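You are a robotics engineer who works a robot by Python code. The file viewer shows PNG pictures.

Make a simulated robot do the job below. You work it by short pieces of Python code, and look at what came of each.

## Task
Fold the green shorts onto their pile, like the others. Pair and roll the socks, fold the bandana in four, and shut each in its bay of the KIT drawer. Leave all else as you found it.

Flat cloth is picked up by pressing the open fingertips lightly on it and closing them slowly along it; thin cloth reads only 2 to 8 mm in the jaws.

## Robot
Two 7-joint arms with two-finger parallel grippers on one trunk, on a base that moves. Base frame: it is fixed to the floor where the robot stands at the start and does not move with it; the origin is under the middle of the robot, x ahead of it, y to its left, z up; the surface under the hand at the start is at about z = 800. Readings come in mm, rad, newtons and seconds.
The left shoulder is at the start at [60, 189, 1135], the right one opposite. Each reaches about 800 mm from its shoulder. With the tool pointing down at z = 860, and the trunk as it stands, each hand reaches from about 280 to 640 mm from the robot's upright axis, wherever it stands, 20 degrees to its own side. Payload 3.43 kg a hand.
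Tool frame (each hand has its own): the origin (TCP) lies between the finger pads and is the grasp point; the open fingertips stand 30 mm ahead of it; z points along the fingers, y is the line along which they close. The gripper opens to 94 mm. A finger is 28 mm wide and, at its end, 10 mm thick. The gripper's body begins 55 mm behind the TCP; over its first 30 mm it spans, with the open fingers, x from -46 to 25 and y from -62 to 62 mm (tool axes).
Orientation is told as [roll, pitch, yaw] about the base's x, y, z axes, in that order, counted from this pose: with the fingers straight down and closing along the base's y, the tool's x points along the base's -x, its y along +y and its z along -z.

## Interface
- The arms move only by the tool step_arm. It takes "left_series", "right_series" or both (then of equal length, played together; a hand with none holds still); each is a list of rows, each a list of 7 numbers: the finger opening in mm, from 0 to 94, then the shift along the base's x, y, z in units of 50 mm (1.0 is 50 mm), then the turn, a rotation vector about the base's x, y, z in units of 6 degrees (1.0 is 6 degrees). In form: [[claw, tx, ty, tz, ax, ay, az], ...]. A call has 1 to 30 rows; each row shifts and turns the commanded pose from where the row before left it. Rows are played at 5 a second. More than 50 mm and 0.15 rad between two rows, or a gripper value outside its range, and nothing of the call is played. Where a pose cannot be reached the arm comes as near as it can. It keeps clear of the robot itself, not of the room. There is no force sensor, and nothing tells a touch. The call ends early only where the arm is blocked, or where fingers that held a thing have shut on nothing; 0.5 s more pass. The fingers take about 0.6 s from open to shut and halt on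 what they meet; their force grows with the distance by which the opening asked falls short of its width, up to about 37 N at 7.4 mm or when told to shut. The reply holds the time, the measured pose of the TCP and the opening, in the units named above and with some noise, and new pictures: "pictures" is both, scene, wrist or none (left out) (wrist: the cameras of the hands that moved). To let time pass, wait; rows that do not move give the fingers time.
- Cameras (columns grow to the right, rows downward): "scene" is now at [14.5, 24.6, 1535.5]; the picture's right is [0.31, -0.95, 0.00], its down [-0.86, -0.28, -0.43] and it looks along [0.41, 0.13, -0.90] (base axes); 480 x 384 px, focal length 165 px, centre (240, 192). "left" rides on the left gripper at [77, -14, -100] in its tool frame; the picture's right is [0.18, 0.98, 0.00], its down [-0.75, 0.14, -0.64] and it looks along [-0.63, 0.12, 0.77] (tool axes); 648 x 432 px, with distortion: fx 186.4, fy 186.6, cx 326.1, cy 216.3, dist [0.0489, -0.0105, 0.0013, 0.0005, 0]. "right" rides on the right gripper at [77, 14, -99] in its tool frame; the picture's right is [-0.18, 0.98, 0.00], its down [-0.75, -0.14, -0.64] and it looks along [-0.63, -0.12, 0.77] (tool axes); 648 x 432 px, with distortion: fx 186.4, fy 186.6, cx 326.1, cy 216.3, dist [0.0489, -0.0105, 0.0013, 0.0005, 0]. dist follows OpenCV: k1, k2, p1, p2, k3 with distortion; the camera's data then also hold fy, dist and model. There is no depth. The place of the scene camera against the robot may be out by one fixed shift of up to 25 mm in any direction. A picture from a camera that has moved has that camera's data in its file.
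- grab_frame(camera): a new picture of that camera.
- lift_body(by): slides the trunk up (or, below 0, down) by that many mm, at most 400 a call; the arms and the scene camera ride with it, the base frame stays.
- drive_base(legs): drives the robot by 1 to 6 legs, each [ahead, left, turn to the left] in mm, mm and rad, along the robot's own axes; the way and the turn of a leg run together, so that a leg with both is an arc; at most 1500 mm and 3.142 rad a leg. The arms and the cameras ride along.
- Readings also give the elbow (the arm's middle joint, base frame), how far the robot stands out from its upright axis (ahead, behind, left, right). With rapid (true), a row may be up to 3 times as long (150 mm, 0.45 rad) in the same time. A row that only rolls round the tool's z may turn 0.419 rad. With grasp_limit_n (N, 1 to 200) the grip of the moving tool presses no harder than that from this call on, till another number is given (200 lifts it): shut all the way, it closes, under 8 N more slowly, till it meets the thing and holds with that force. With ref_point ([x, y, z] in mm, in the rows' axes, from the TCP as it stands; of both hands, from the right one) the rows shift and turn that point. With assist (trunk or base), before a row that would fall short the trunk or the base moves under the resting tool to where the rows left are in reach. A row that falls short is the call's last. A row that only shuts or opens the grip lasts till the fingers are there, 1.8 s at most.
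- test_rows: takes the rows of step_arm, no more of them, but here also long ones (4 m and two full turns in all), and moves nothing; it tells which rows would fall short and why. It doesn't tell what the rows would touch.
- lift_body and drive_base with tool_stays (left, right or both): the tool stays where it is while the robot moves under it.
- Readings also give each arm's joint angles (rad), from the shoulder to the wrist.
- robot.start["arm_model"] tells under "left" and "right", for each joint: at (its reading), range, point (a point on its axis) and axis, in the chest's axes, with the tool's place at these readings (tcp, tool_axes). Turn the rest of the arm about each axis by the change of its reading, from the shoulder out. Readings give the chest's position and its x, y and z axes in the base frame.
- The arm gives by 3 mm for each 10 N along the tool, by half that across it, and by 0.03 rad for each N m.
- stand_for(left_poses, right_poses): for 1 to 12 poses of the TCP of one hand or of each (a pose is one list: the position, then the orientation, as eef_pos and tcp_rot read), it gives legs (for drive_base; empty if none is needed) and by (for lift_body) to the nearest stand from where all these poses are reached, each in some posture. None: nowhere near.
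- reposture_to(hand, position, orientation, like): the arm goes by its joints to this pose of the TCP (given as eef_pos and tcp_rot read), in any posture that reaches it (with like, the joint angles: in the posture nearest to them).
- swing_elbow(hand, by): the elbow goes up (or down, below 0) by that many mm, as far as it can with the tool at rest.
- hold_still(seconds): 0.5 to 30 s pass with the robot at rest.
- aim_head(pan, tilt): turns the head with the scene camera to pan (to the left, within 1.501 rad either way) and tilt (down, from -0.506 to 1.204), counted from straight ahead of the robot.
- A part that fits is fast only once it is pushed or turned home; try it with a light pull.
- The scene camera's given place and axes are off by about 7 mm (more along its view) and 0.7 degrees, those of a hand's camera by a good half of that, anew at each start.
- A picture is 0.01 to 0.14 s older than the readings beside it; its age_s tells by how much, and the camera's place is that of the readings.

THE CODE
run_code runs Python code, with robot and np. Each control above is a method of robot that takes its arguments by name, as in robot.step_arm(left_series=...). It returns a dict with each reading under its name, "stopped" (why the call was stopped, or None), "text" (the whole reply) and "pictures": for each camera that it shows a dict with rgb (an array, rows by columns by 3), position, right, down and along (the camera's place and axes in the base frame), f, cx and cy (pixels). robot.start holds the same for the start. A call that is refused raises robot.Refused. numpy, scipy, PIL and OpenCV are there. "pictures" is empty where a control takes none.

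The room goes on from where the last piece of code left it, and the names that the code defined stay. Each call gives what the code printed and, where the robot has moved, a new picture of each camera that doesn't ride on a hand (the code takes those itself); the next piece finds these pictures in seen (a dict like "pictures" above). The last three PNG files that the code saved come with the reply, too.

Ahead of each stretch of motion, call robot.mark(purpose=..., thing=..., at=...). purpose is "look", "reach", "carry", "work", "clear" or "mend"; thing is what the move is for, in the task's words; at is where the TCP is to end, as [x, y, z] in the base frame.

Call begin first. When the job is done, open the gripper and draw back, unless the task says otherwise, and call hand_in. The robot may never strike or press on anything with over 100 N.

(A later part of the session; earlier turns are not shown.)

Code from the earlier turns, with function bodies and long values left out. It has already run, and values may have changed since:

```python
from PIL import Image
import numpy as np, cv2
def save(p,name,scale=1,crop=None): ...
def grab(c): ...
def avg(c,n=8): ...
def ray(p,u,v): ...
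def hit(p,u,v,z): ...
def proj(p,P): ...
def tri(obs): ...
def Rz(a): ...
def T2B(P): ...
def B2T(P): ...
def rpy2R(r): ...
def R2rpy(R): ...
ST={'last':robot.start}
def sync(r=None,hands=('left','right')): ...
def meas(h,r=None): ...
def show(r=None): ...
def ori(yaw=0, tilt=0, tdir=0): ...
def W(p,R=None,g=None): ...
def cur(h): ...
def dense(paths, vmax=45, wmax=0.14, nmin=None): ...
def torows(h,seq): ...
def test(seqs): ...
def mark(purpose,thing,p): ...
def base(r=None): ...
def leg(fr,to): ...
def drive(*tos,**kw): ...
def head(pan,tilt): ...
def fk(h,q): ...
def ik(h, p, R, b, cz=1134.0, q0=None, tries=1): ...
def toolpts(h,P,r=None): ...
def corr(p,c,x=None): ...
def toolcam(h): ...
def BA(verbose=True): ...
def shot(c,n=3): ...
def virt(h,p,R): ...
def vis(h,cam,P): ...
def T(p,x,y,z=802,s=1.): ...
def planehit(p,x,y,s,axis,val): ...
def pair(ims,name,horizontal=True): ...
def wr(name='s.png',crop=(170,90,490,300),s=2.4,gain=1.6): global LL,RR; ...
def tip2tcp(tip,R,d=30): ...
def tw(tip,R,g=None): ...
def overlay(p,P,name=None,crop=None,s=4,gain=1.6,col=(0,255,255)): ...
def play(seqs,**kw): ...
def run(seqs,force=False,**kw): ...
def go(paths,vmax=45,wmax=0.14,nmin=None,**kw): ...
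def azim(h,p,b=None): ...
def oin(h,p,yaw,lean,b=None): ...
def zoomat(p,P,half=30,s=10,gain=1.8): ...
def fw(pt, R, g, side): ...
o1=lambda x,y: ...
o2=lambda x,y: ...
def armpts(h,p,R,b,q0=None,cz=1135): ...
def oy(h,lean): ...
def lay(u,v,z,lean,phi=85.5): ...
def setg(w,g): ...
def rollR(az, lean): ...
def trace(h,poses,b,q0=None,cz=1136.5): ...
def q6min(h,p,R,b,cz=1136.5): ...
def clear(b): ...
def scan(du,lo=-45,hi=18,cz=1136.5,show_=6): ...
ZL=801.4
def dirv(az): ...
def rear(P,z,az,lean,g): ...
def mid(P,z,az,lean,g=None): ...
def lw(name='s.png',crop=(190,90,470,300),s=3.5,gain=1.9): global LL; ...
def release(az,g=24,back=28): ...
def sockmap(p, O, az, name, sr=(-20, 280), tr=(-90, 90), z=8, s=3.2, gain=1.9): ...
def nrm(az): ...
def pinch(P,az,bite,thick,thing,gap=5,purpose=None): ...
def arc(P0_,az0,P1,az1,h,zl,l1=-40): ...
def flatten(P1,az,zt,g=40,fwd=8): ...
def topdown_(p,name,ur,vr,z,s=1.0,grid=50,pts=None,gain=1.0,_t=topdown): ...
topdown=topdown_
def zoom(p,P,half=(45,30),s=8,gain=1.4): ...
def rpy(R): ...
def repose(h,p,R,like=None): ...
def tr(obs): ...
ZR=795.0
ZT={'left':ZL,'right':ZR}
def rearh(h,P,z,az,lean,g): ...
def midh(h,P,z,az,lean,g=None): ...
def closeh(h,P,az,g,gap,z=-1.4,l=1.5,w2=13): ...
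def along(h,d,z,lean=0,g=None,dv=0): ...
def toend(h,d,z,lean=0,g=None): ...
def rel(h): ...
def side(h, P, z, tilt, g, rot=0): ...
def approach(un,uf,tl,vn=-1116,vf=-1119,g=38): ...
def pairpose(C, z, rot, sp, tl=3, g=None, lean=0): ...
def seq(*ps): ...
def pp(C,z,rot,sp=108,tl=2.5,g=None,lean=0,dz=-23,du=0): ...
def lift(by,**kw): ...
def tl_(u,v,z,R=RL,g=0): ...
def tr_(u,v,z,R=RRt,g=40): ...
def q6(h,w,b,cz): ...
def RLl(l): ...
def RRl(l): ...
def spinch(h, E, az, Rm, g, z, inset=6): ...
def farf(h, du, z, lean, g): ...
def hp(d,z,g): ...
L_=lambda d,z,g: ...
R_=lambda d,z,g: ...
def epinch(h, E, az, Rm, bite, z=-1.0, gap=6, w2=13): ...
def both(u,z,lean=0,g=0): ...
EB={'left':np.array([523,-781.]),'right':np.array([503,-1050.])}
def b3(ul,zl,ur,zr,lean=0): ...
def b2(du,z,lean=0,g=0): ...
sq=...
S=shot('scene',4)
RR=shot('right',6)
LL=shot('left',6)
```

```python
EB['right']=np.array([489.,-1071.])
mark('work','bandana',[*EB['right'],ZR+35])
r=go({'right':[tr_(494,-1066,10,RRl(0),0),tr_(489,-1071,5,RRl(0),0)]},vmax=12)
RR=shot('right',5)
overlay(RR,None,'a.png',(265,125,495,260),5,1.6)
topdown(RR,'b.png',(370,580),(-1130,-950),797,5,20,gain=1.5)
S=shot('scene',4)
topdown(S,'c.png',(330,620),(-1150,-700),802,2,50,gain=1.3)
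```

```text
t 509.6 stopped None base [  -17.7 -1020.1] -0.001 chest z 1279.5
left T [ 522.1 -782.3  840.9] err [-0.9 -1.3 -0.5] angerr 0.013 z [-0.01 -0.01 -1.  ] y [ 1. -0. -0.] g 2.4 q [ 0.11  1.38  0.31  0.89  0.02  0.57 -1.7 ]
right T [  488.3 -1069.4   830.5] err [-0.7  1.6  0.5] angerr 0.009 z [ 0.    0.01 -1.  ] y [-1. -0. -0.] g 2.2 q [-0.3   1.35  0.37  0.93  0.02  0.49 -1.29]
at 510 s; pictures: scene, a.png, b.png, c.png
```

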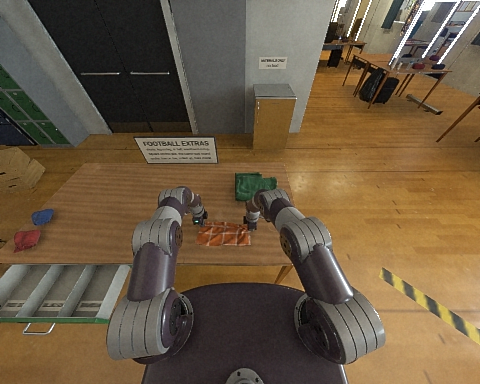

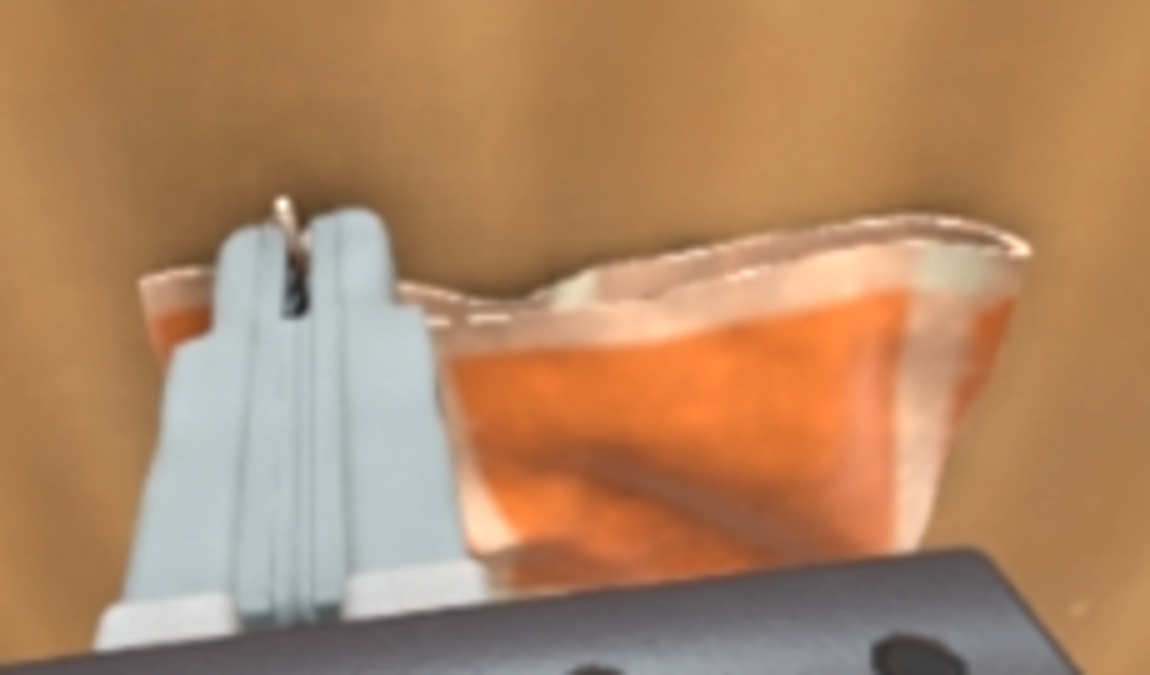

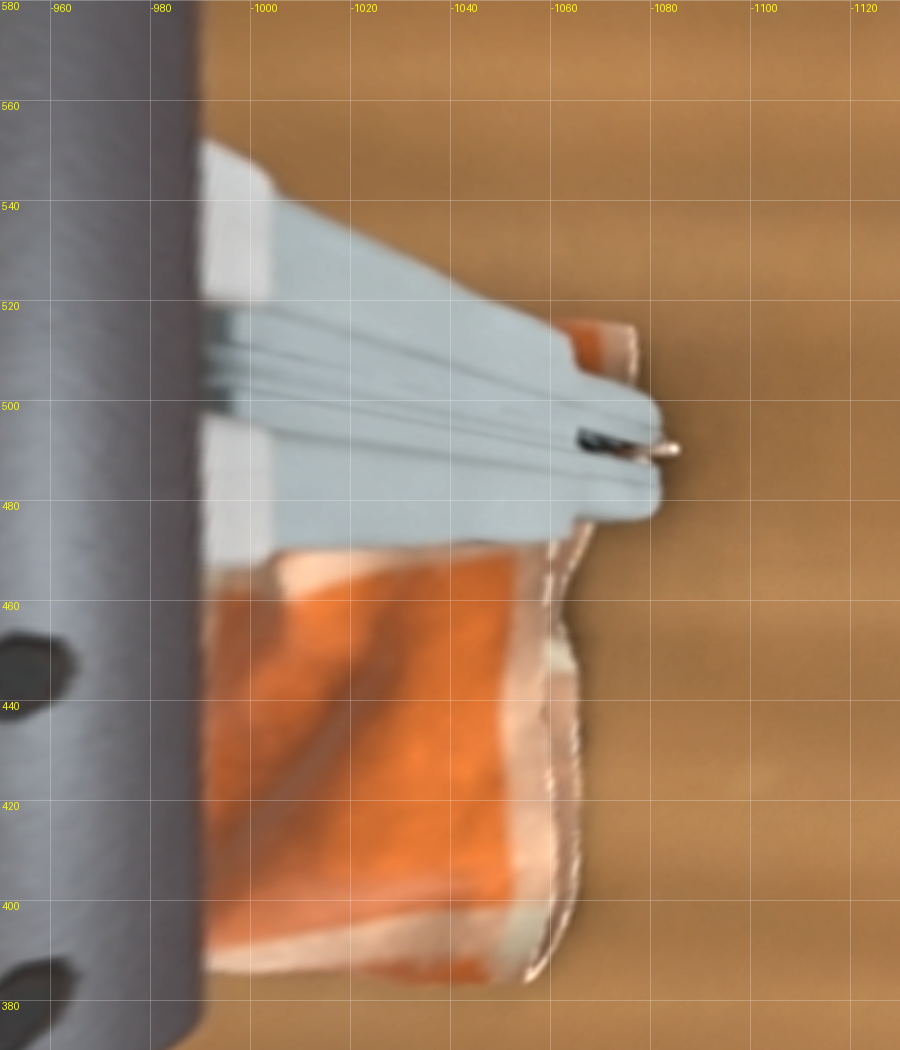

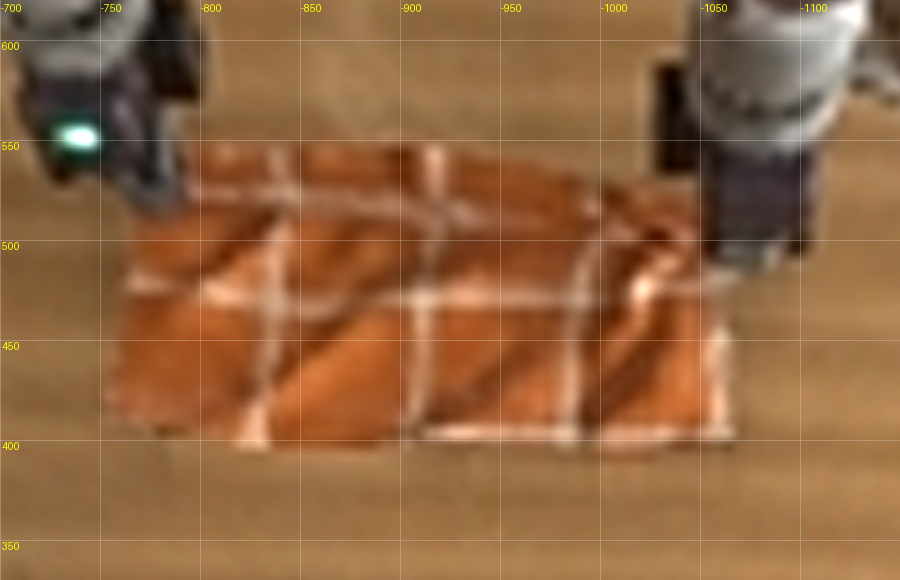

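```python
print(cur('left')[0],cur('right')[0])
mark('clear','bandana',[522+24,-781,ZL+38])
g=46
r=go({'left':[tl_(522+g/2-1,-781,8,RLl(0),g)],'right':[tr_(489+g/2-1,-1068,7,RRl(0),g)]},vmax=45,nmin=[2])
wr('b.png',(150,100,500,300),2.6,1.6)
S=shot('scene',4)
topdown(S,'c.png',(330,620),(-1150,-700),802,2,50,gain=1.3)
```

```text
[ 523.  -781.   841.4] [  489. -1071.   830.]
t 510.5 stopped None base [  -17.7 -1020.1] -0.001 chest z 1279.5
left T [ 543.9 -780.7  838.9] err [-0.1  0.3 -0.5] angerr 0.007 z [-0. -0. -1.] y [ 1. -0. -0.] g 45.9 q [ 0.1   1.48  0.23  0.77  0.    0.66 -1.68]
right T [  510.  -1067.7   832.1] err [-1.   0.3  0.1] angerr 0.003 z [-0.  0. -1.] y [-1. -0.  0.] g 45.9 q [-0.29  1.43  0.29  0.83  0.    0.59 -1.28]
at 511 s; pictures: scene, b.png, c.png
```

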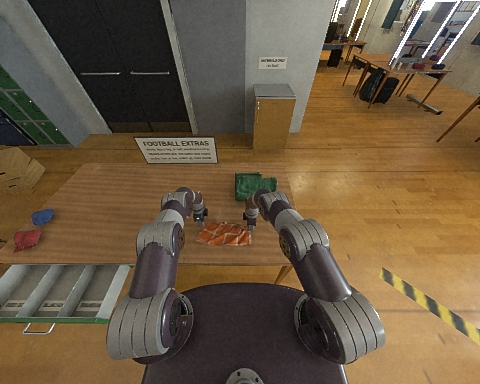

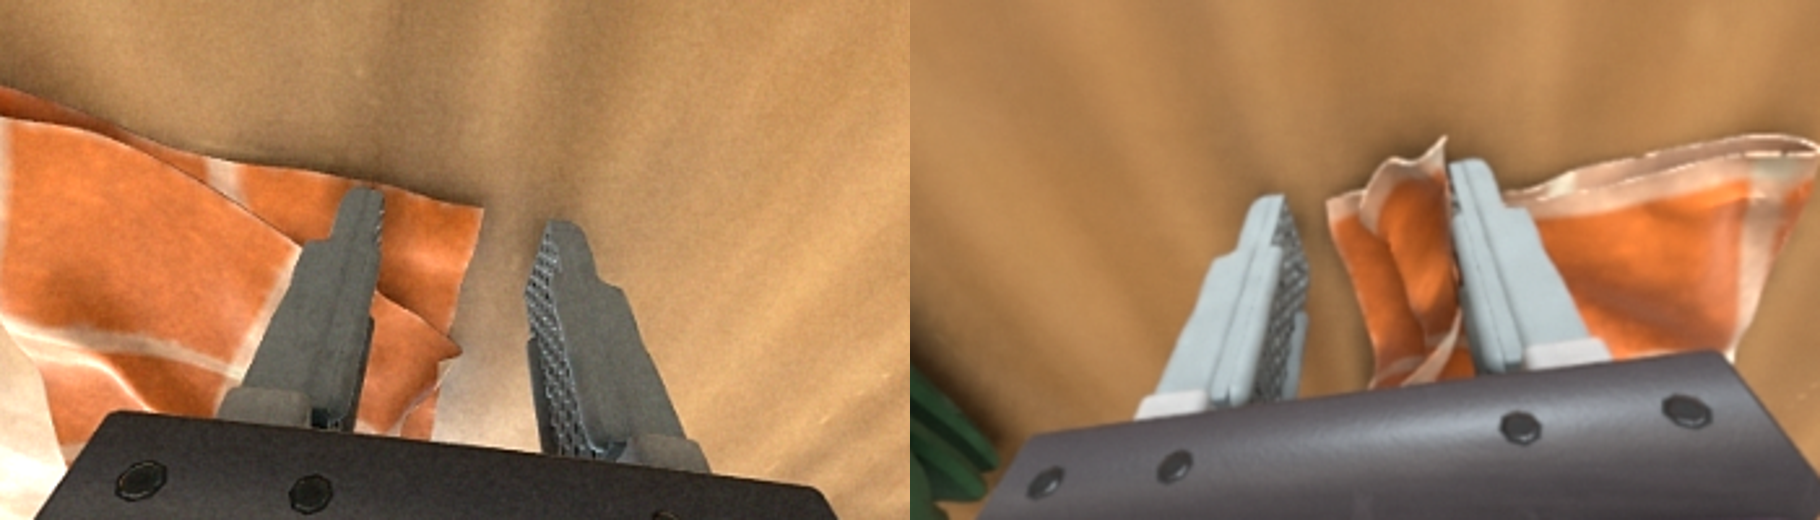

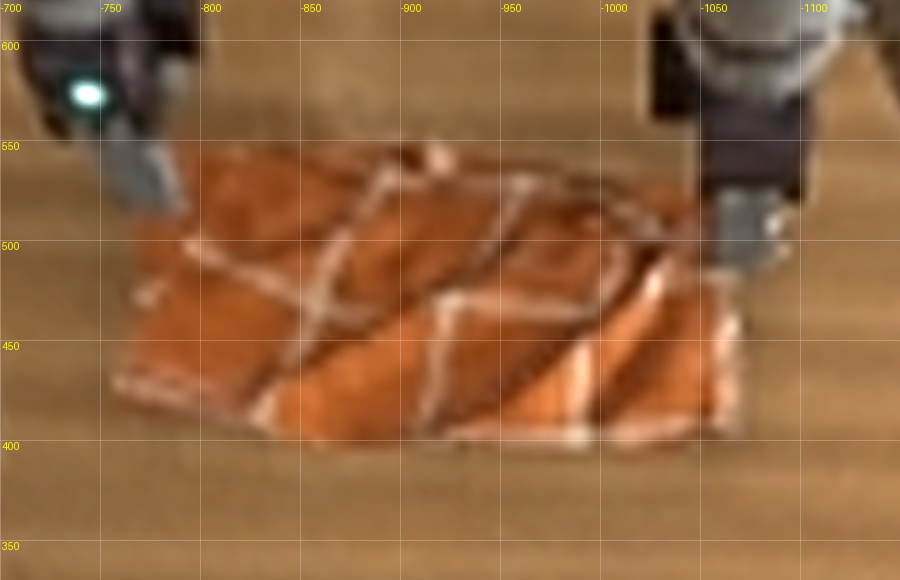

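```python
RR=shot('right',5);LL=shot('left',5)
overlay(RR,None,'a.png',(275,130,465,265),6,1.6)
topdown(LL,'b.png',(380,590),(-890,-730),804,5,20,gain=1.5)
topdown(RR,'c.png',(370,560),(-1120,-970),798,5,20,gain=1.5)
```

```text
at 511 s; pictures: a.png, b.png, c.png
```

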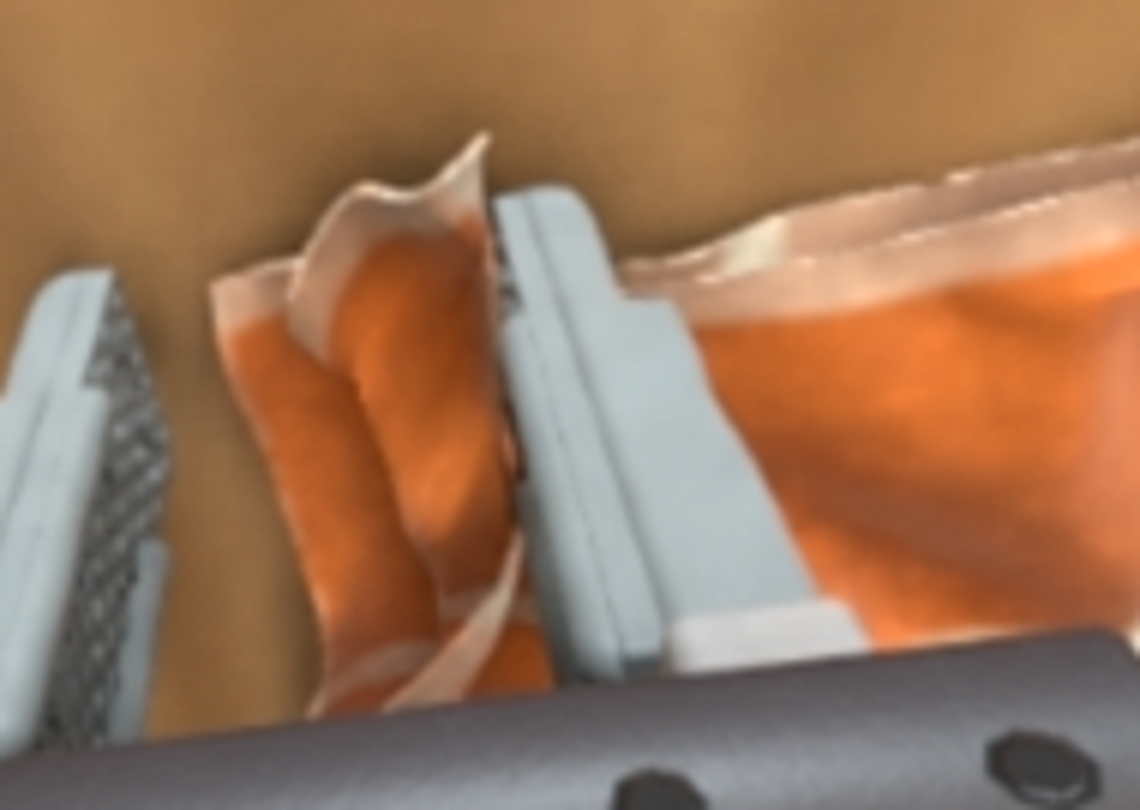

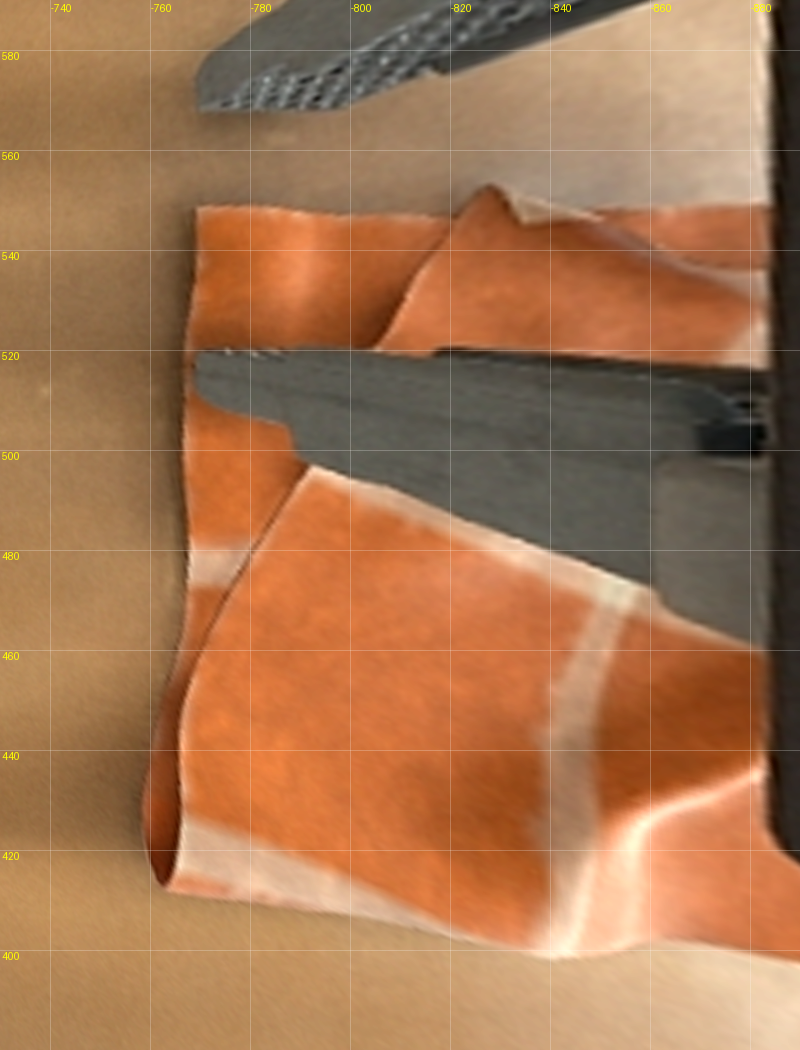

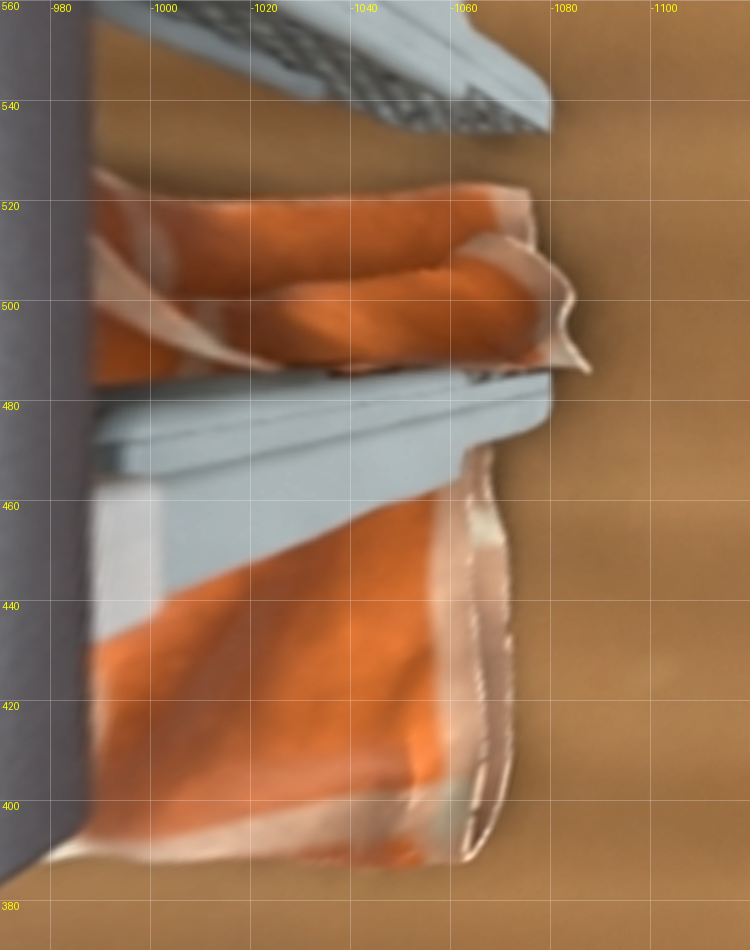

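```python
mark('mend','bandana',[459,-1068,ZR+37])
r=go({'right':[tr_(494,-1068,7,RRl(0),13),tr_(489,-1068,7,RRl(0),0),tr_(489,-1068,8,RRl(0),0),tr_(473,-1069,22,RRl(0),0),tr_(459,-1070,7,RRl(0),0)]},vmax=14,nmin=[2,1,1,2,2])
RR=shot('right',5)
overlay(RR,None,'a.png',(255,130,475,265),5,1.6)
topdown(RR,'c.png',(350,560),(-1120,-970),798,5,20,gain=1.5)
S=shot('scene',4)
topdown(S,'b.png',(330,620),(-1150,-700),802,2,50,gain=1.3)
```

```text
t 512.6 stopped None base [  -17.7 -1020.1] -0.001 chest z 1279.5
left T [ 543.7 -780.7  839.3] err [-0.3  0.3 -0.1] angerr 0.007 z [-0. -0. -1.] y [ 1. -0. -0.] g 45.9 q [ 0.1   1.48  0.23  0.77  0.    0.66 -1.68]
right T [  457.7 -1069.9   832.5] err [-1.3  0.1  0.5] angerr 0.002 z [-0. -0. -1.] y [-1. -0.  0.] g 1.9 q [-0.32  1.24  0.46  1.05  0.    0.39 -1.25]
at 513 s; pictures: scene, a.png, c.png, b.png
```

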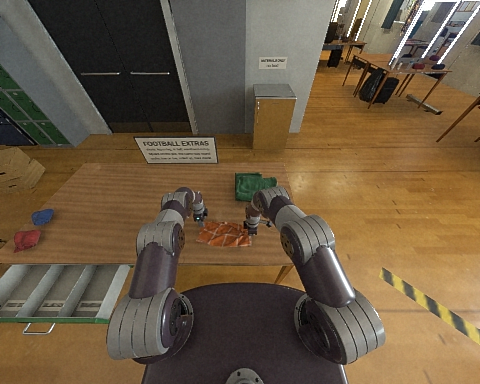

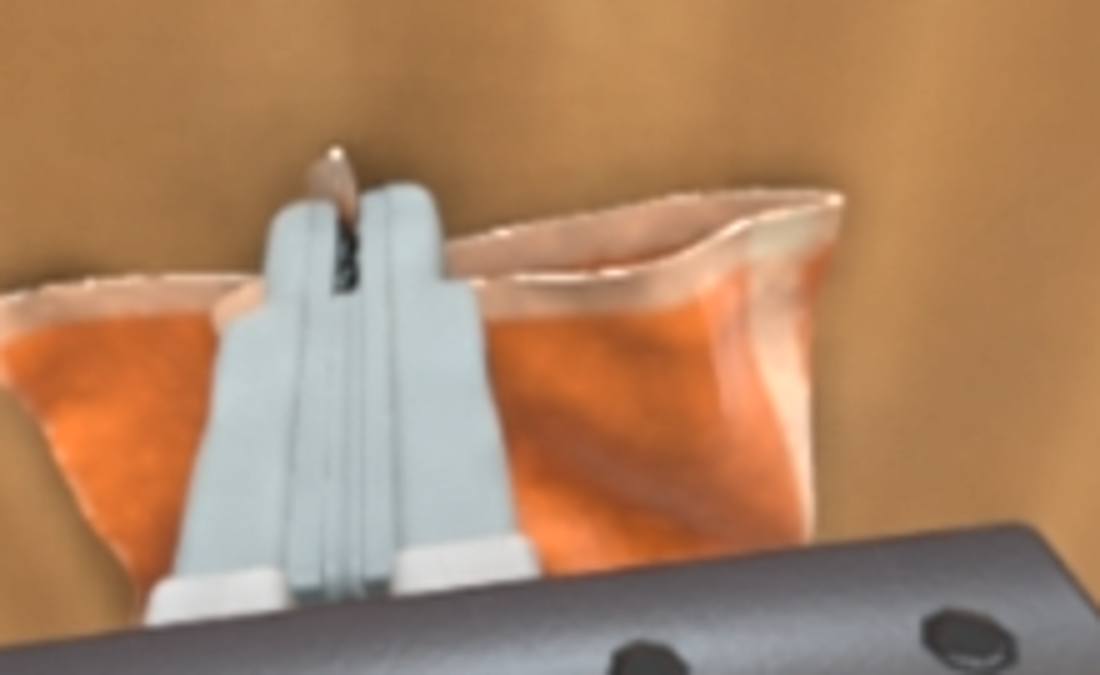

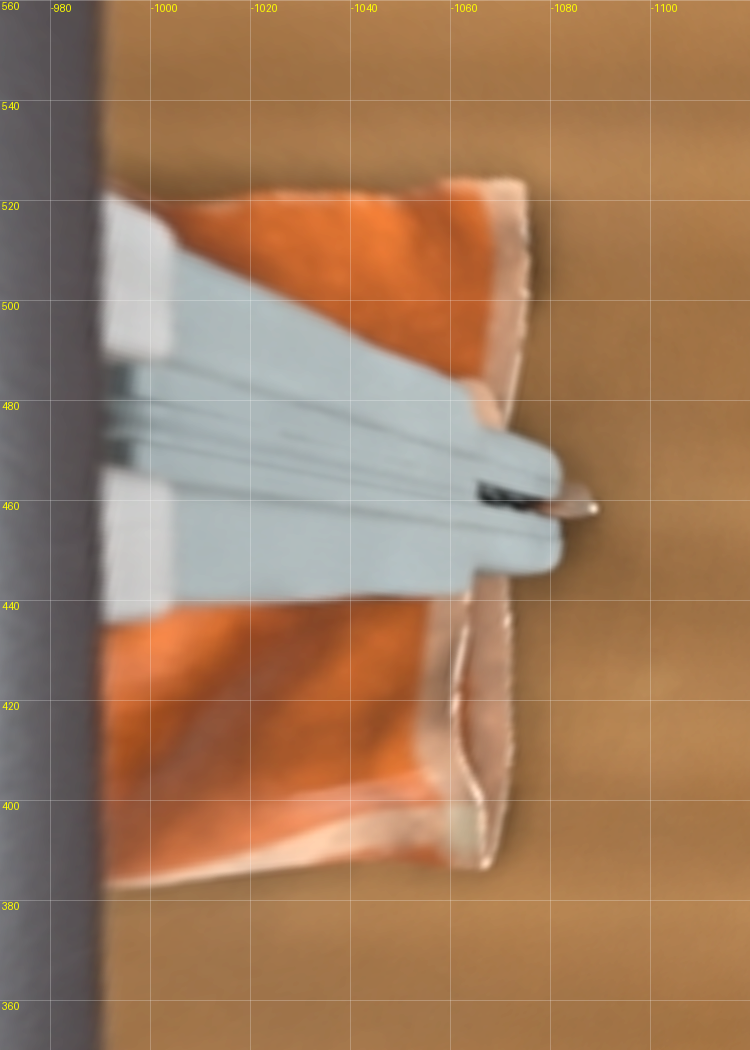

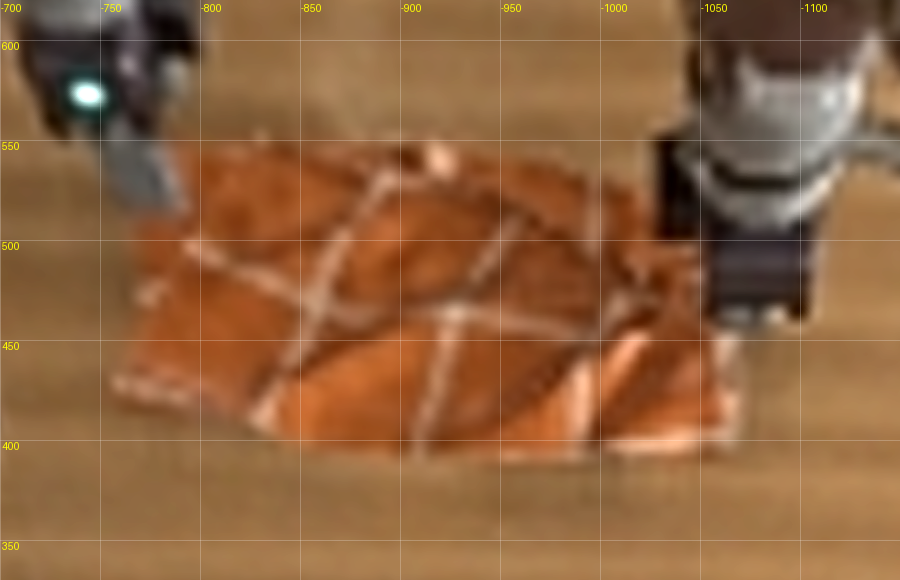

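```python
mark('work','bandana',[540,-1068,ZR+37])
g=46
r=go({'right':[tr_(459+g/2-1,-1068,7,RRl(0),g)]},vmax=45,nmin=[2])
RR=shot('right',4)
overlay(RR,None,'a.png',(255,130,475,265),5,1.6)
topdown(RR,'c.png',(350,560),(-1120,-970),798,5,20,gain=1.5)
```

```text
t 513.4 stopped None base [  -17.7 -1020.1] -0.001 chest z 1279.5
left T [ 543.9 -780.7  839.2] err [-0.1  0.3 -0.2] angerr 0.007 z [-0. -0. -1.] y [ 1. -0. -0.] g 45.9 q [ 0.1   1.48  0.23  0.77  0.    0.66 -1.68]
right T [  479.8 -1068.2   831.9] err [-1.2 -0.2 -0.1] angerr 0.004 z [-0. -0. -1.] y [-1. -0.  0.] g 46.2 q [-0.31  1.31  0.39  0.96  0.    0.47 -1.26]
at 513 s; pictures: scene, a.png, c.png
```

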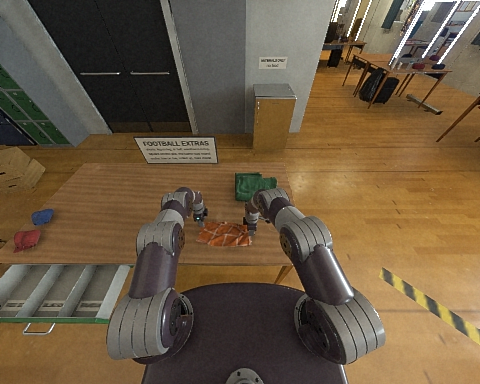

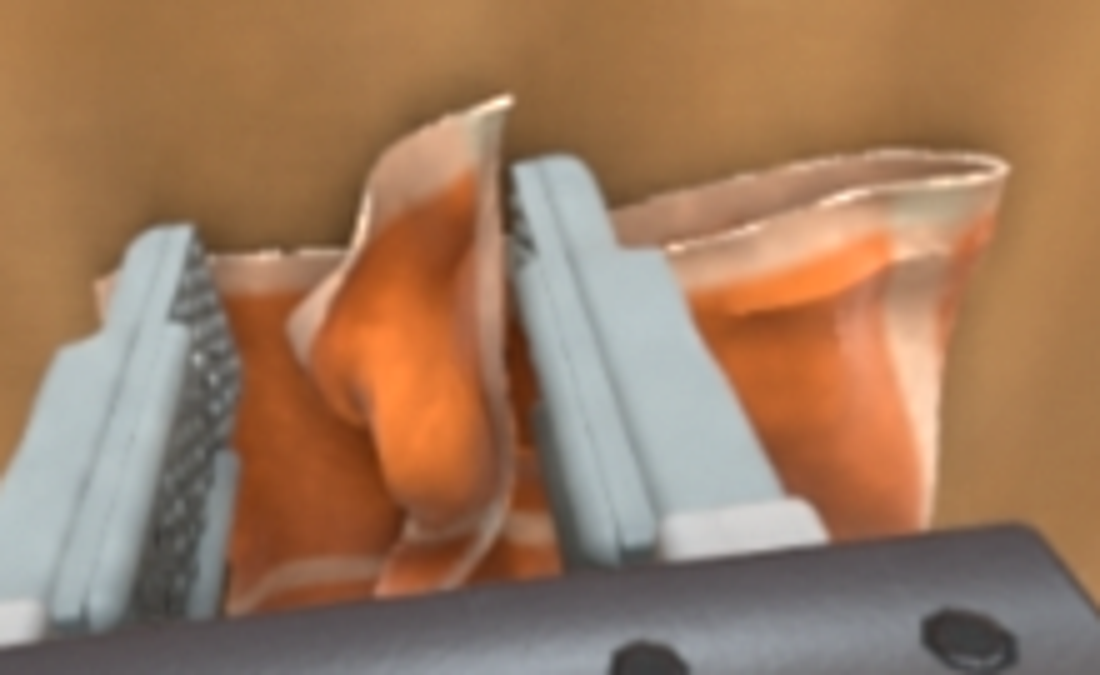

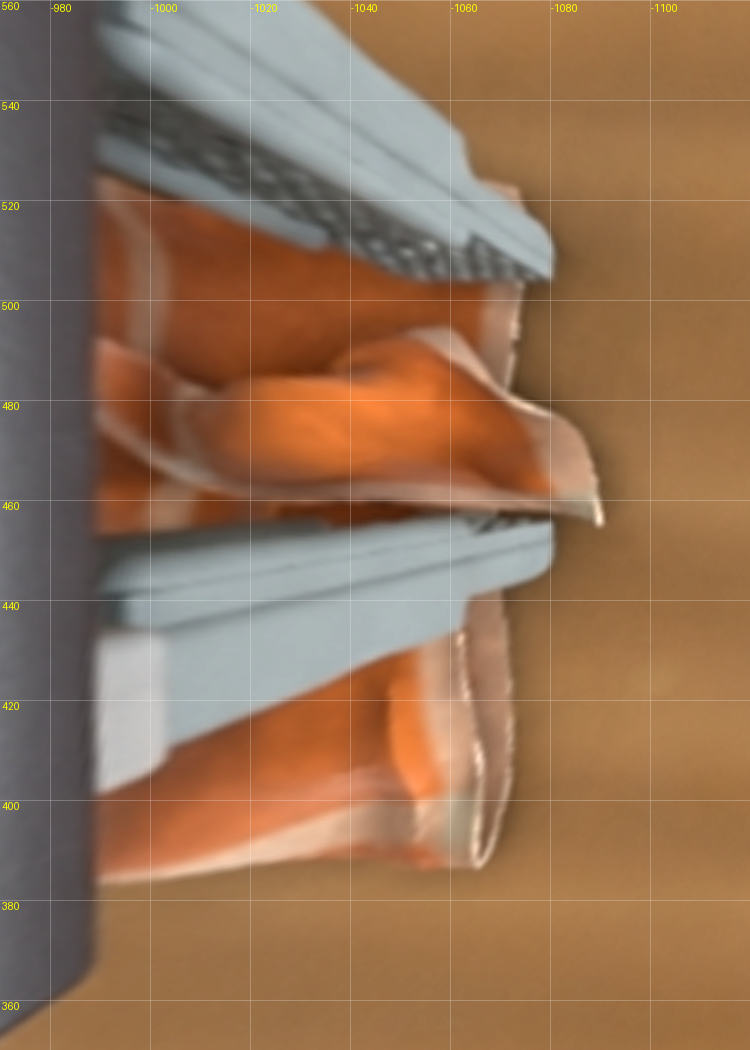

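```python
g=46
def nearf(h,u,v,z,lean,g):
    R=RLl(lean) if h=='left' else RRl(lean)
    return fw([u,v,ZT[h]+z],R,g,-1 if h=='left' else 1)
print(nearf('right',458,-1068,7,0,g)[0])
mark('work','bandana',nearf('right',538,-1058,9,6,g)[0])
r=go({'right':[nearf('right',470,-1060,6,3,g),nearf('right',520,-1056,6,6,g),nearf('right',540,-1056,7,6,g),nearf('right',548,-1062,32,4,g)]},vmax=16)
RR=shot('right',4)
overlay(RR,None,'a.png',(275,120,545,275),4.5,1.6)
topdown(RR,'c.png',(350,580),(-1120,-970),798,4.5,20,gain=1.5)
S=shot('scene',4)
topdown(S,'b.png',(330,620),(-1150,-700),802,2,50,gain=1.3)
```

```text
[  481. -1068.   832.]
t 516.2 stopped None base [  -17.7 -1020.1] -0.001 chest z 1279.5
left T [ 543.8 -780.7  839.3] err [-0.2  0.3 -0.1] angerr 0.007 z [-0. -0. -1.] y [ 1. -0. -0.] g 45.9 q [ 0.1   1.48  0.23  0.77  0.    0.66 -1.68]
right T [  567.3 -1062.5   858.4] err [-1.6 -0.5 -0.1] angerr 0.007 z [ 0.07 -0.   -1.  ] y [-1.   -0.   -0.07] g 46.2 q [-0.28  1.56  0.14  0.64 -0.04  0.73 -1.26]
at 516 s; pictures: scene, a.png, c.png, b.png
```

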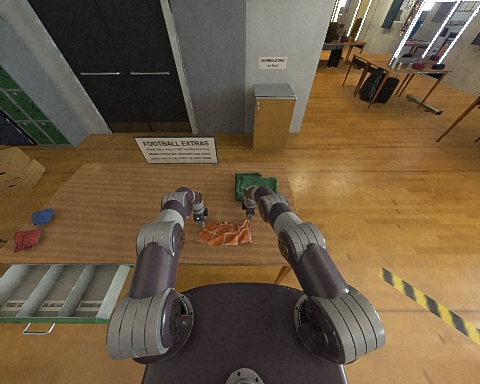

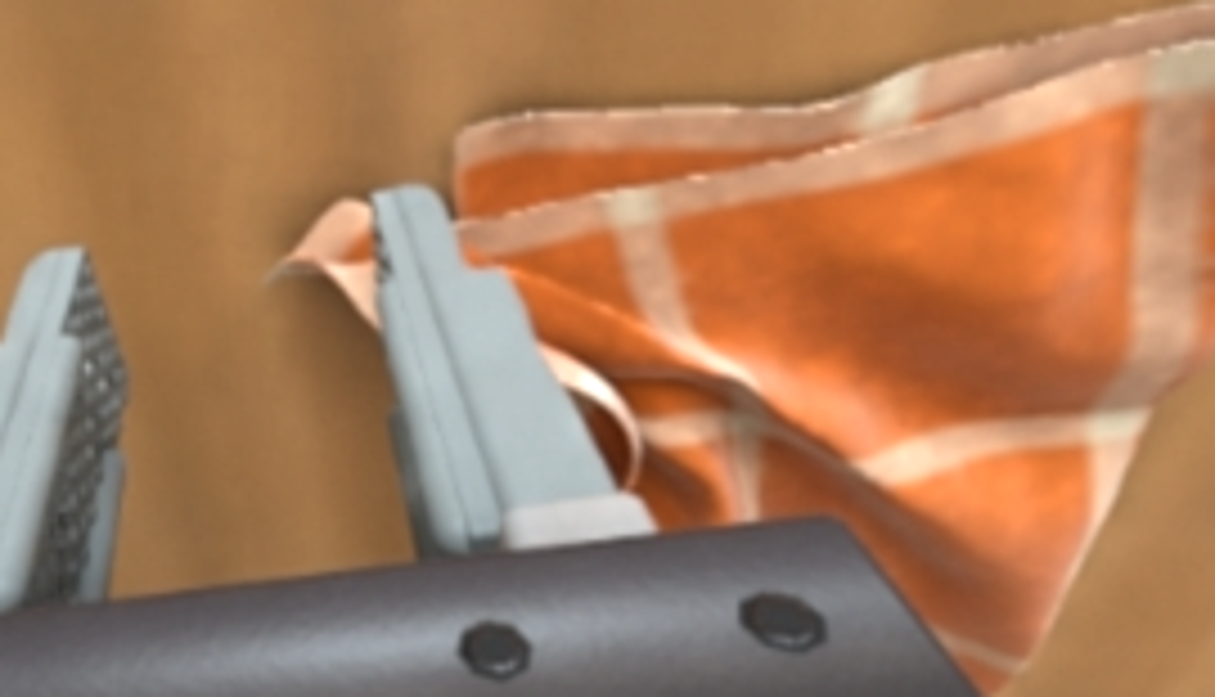

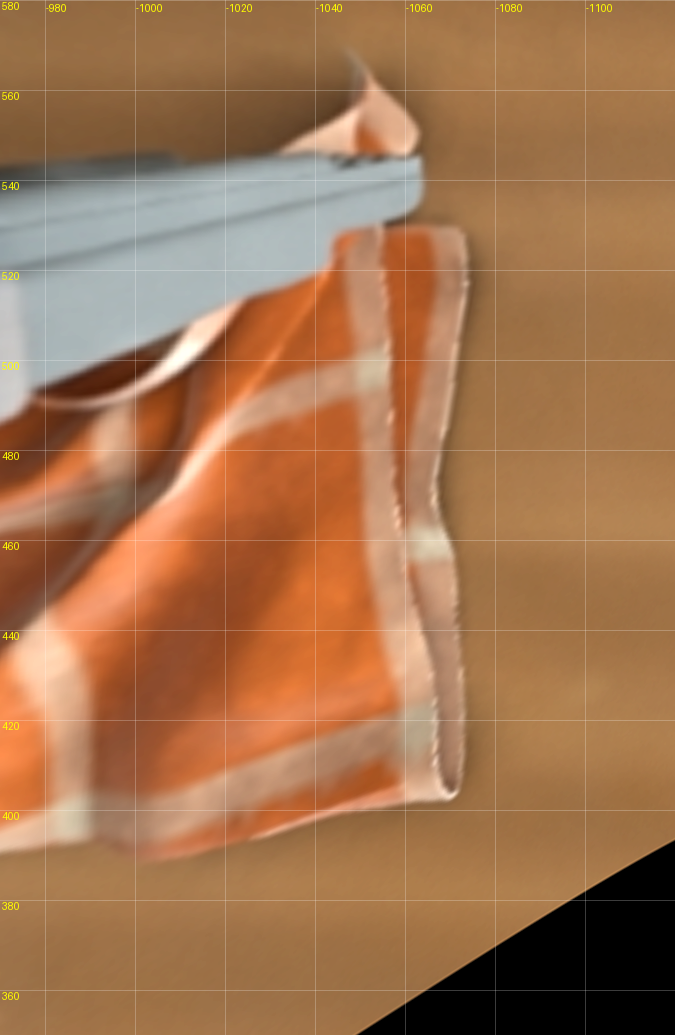

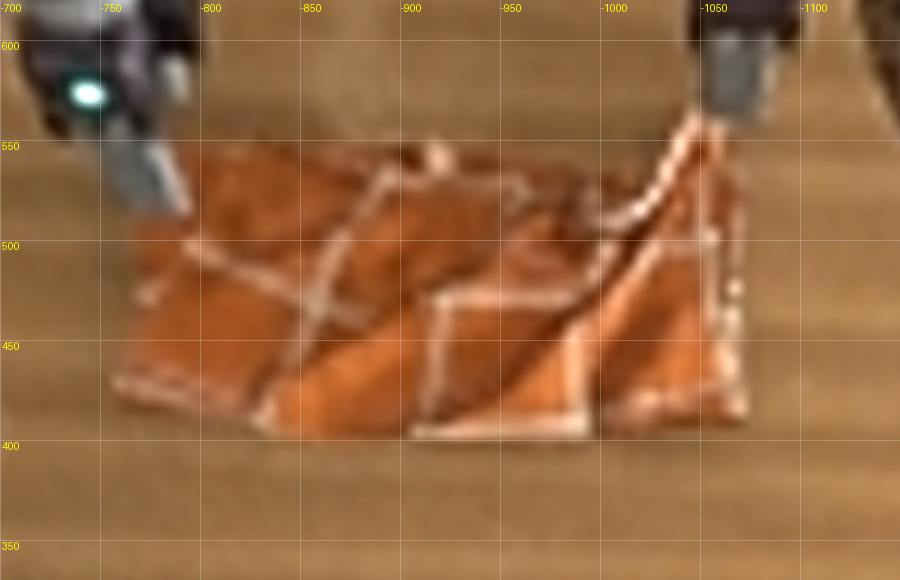

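```python
RR=shot('right',6);LL=shot('left',6);S=shot('scene',8)
overlay(RR,None,'a.png',(320,150,440,245),9,1.6)
overlay(LL,None,'b.png',(270,165,370,280),8,1.7)
overlay(S,None,'c.png',(190,208,262,254),14,1.3)
```

```text
at 516 s; pictures: a.png, b.png, c.png
```

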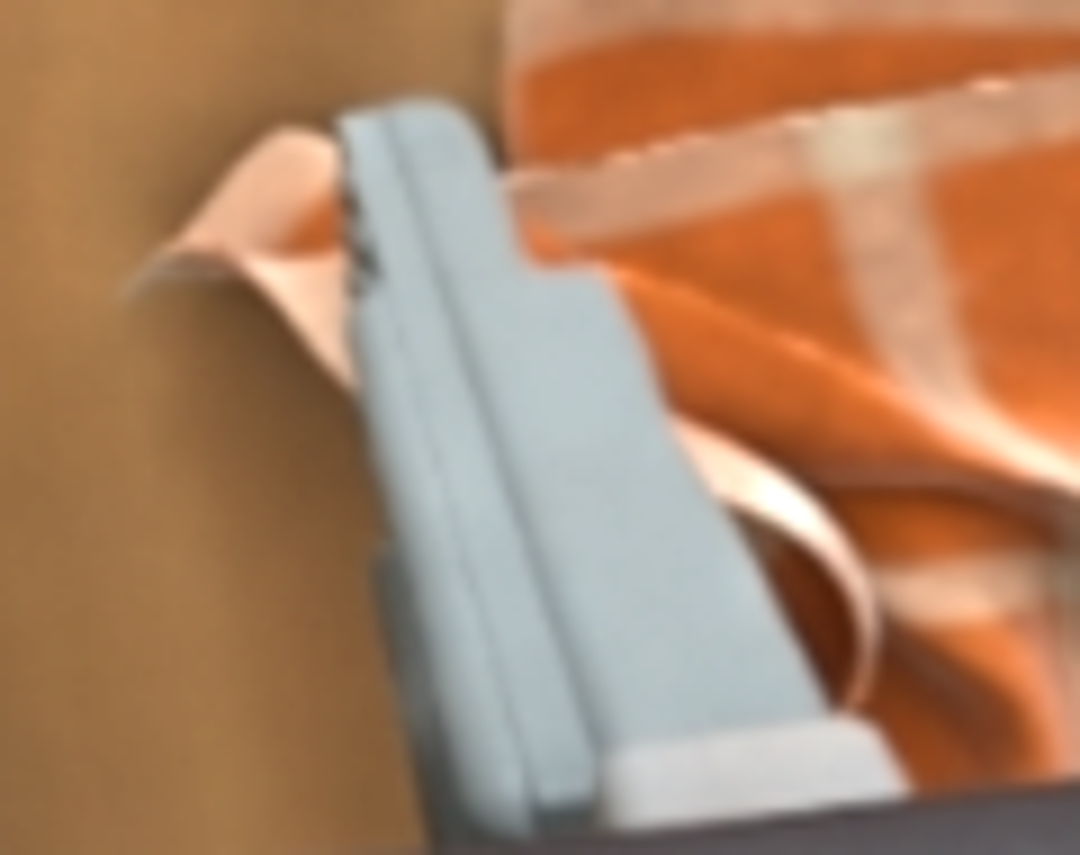

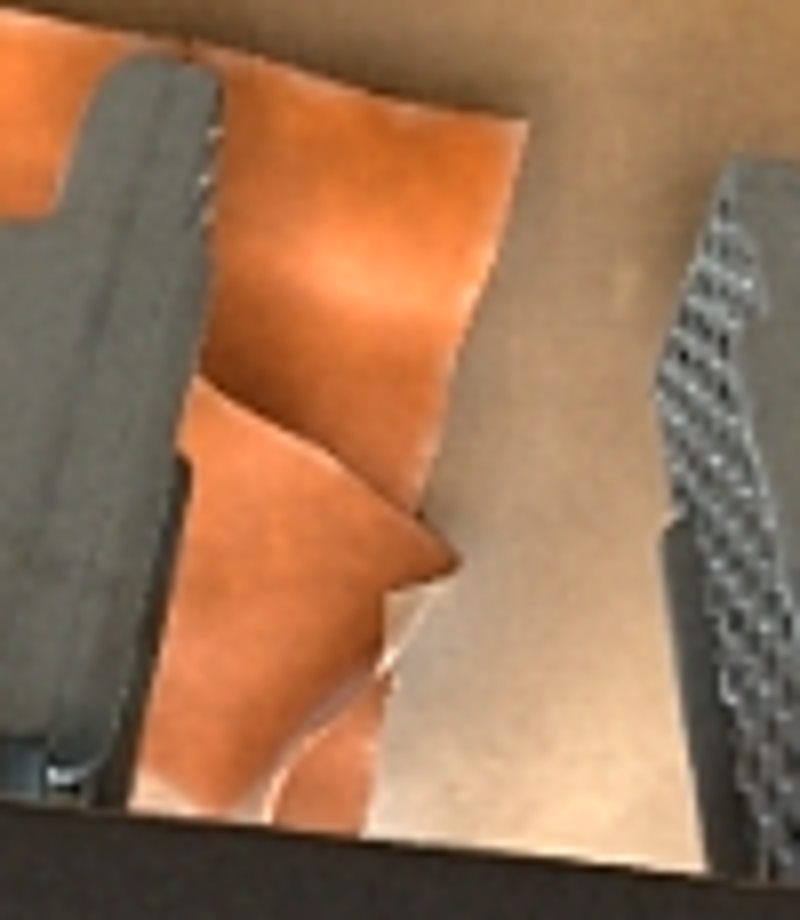

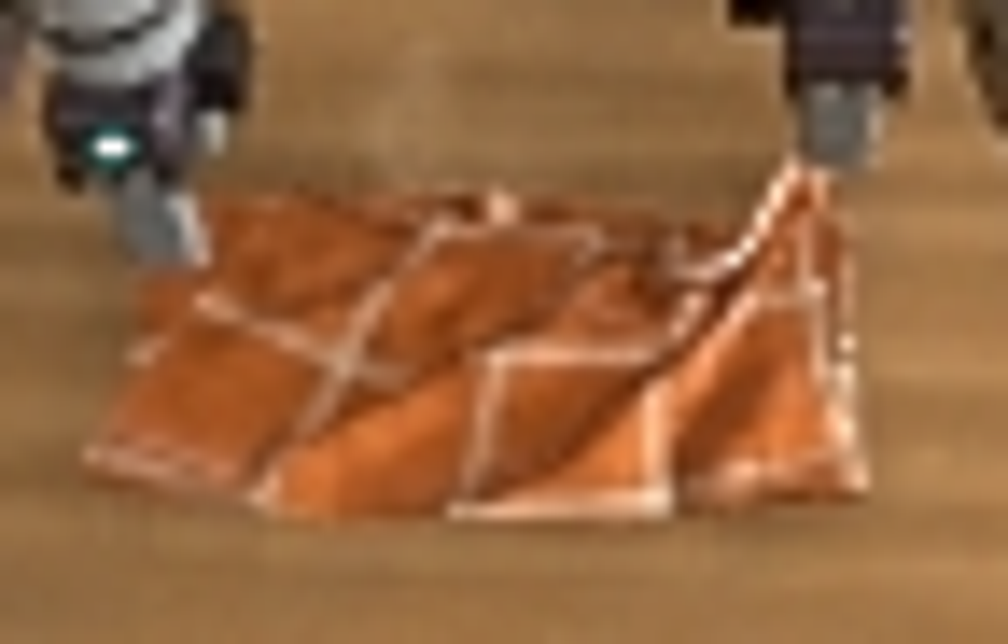

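```python
RLp=ori(-118,0,0); RRp=ori(90,1.5,180)
dnL,clL=epinch('left',(545.5,-835),152,RLp,27,z=0.5,gap=8)
dnR,clR=epinch('right',(570,-1050),180,RRp,30,z=-0.8,gap=6)
print([w[0].round(1) for w in dnL+clL],[w[0].round(1) for w in dnR+clR])
mark('mend','bandana',dnL[1][0])
upL=tl_(543,-790,24,ori(-96,0,0),44)
hl=W(dnL[0][0]+[0,0,5],RLp,dnL[0][2]); hr=W(dnR[0][0]+[0,0,8],RRp,dnR[0][2])
c=cur('right')
r=go({'left':[upL,hl],'right':[W((c[0]*2+hr[0])/3,ori(90,2,0),43),hr]},vmax=25)
wr('b.png',(220,130,440,280),4,1.6)
topdown(LL,'a.png',(480,590),(-890,-770),804,6,10,gain=1.6)
topdown(RR,'c.png',(490,600),(-1100,-980),798,6,10,gain=1.6)
```

```text
[array([ 537.1, -830.5,  848.9]), array([ 537.1, -830.5,  831.9]), array([ 528.6, -826. ,  831.9]), array([ 525.5, -824.4,  832.2]), array([ 525. , -824.1,  833.4])] [array([  558.8, -1050. ,   841.2]), array([  558.8, -1050. ,   824.2]), array([  548.7, -1050. ,   824.2]), array([  545.2, -1050. ,   824.5]), array([  544.7, -1050. ,   825.7])]
t 517.6 stopped None base [  -17.7 -1020.1] -0.001 chest z 1279.5
left T [ 536.5 -830.7  854. ] err [-0.6 -0.2  0.1] angerr 0.003 z [-0.  0. -1.] y [ 0.88 -0.47 -0.  ] g 34.8 q [ 0.    1.37  0.29  0.87 -0.    0.61 -2.06]
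right T [  557.1 -1050.    848.8] err [-1.6 -0.  -0.4] angerr 0.005 z [-0.02 -0.   -1.  ] y [-1.   -0.    0.02] g 35.4 q [-0.3   1.74 -0.    0.48  0.    0.94 -1.28]
at 518 s; pictures: scene, b.png, a.png, c.png
```

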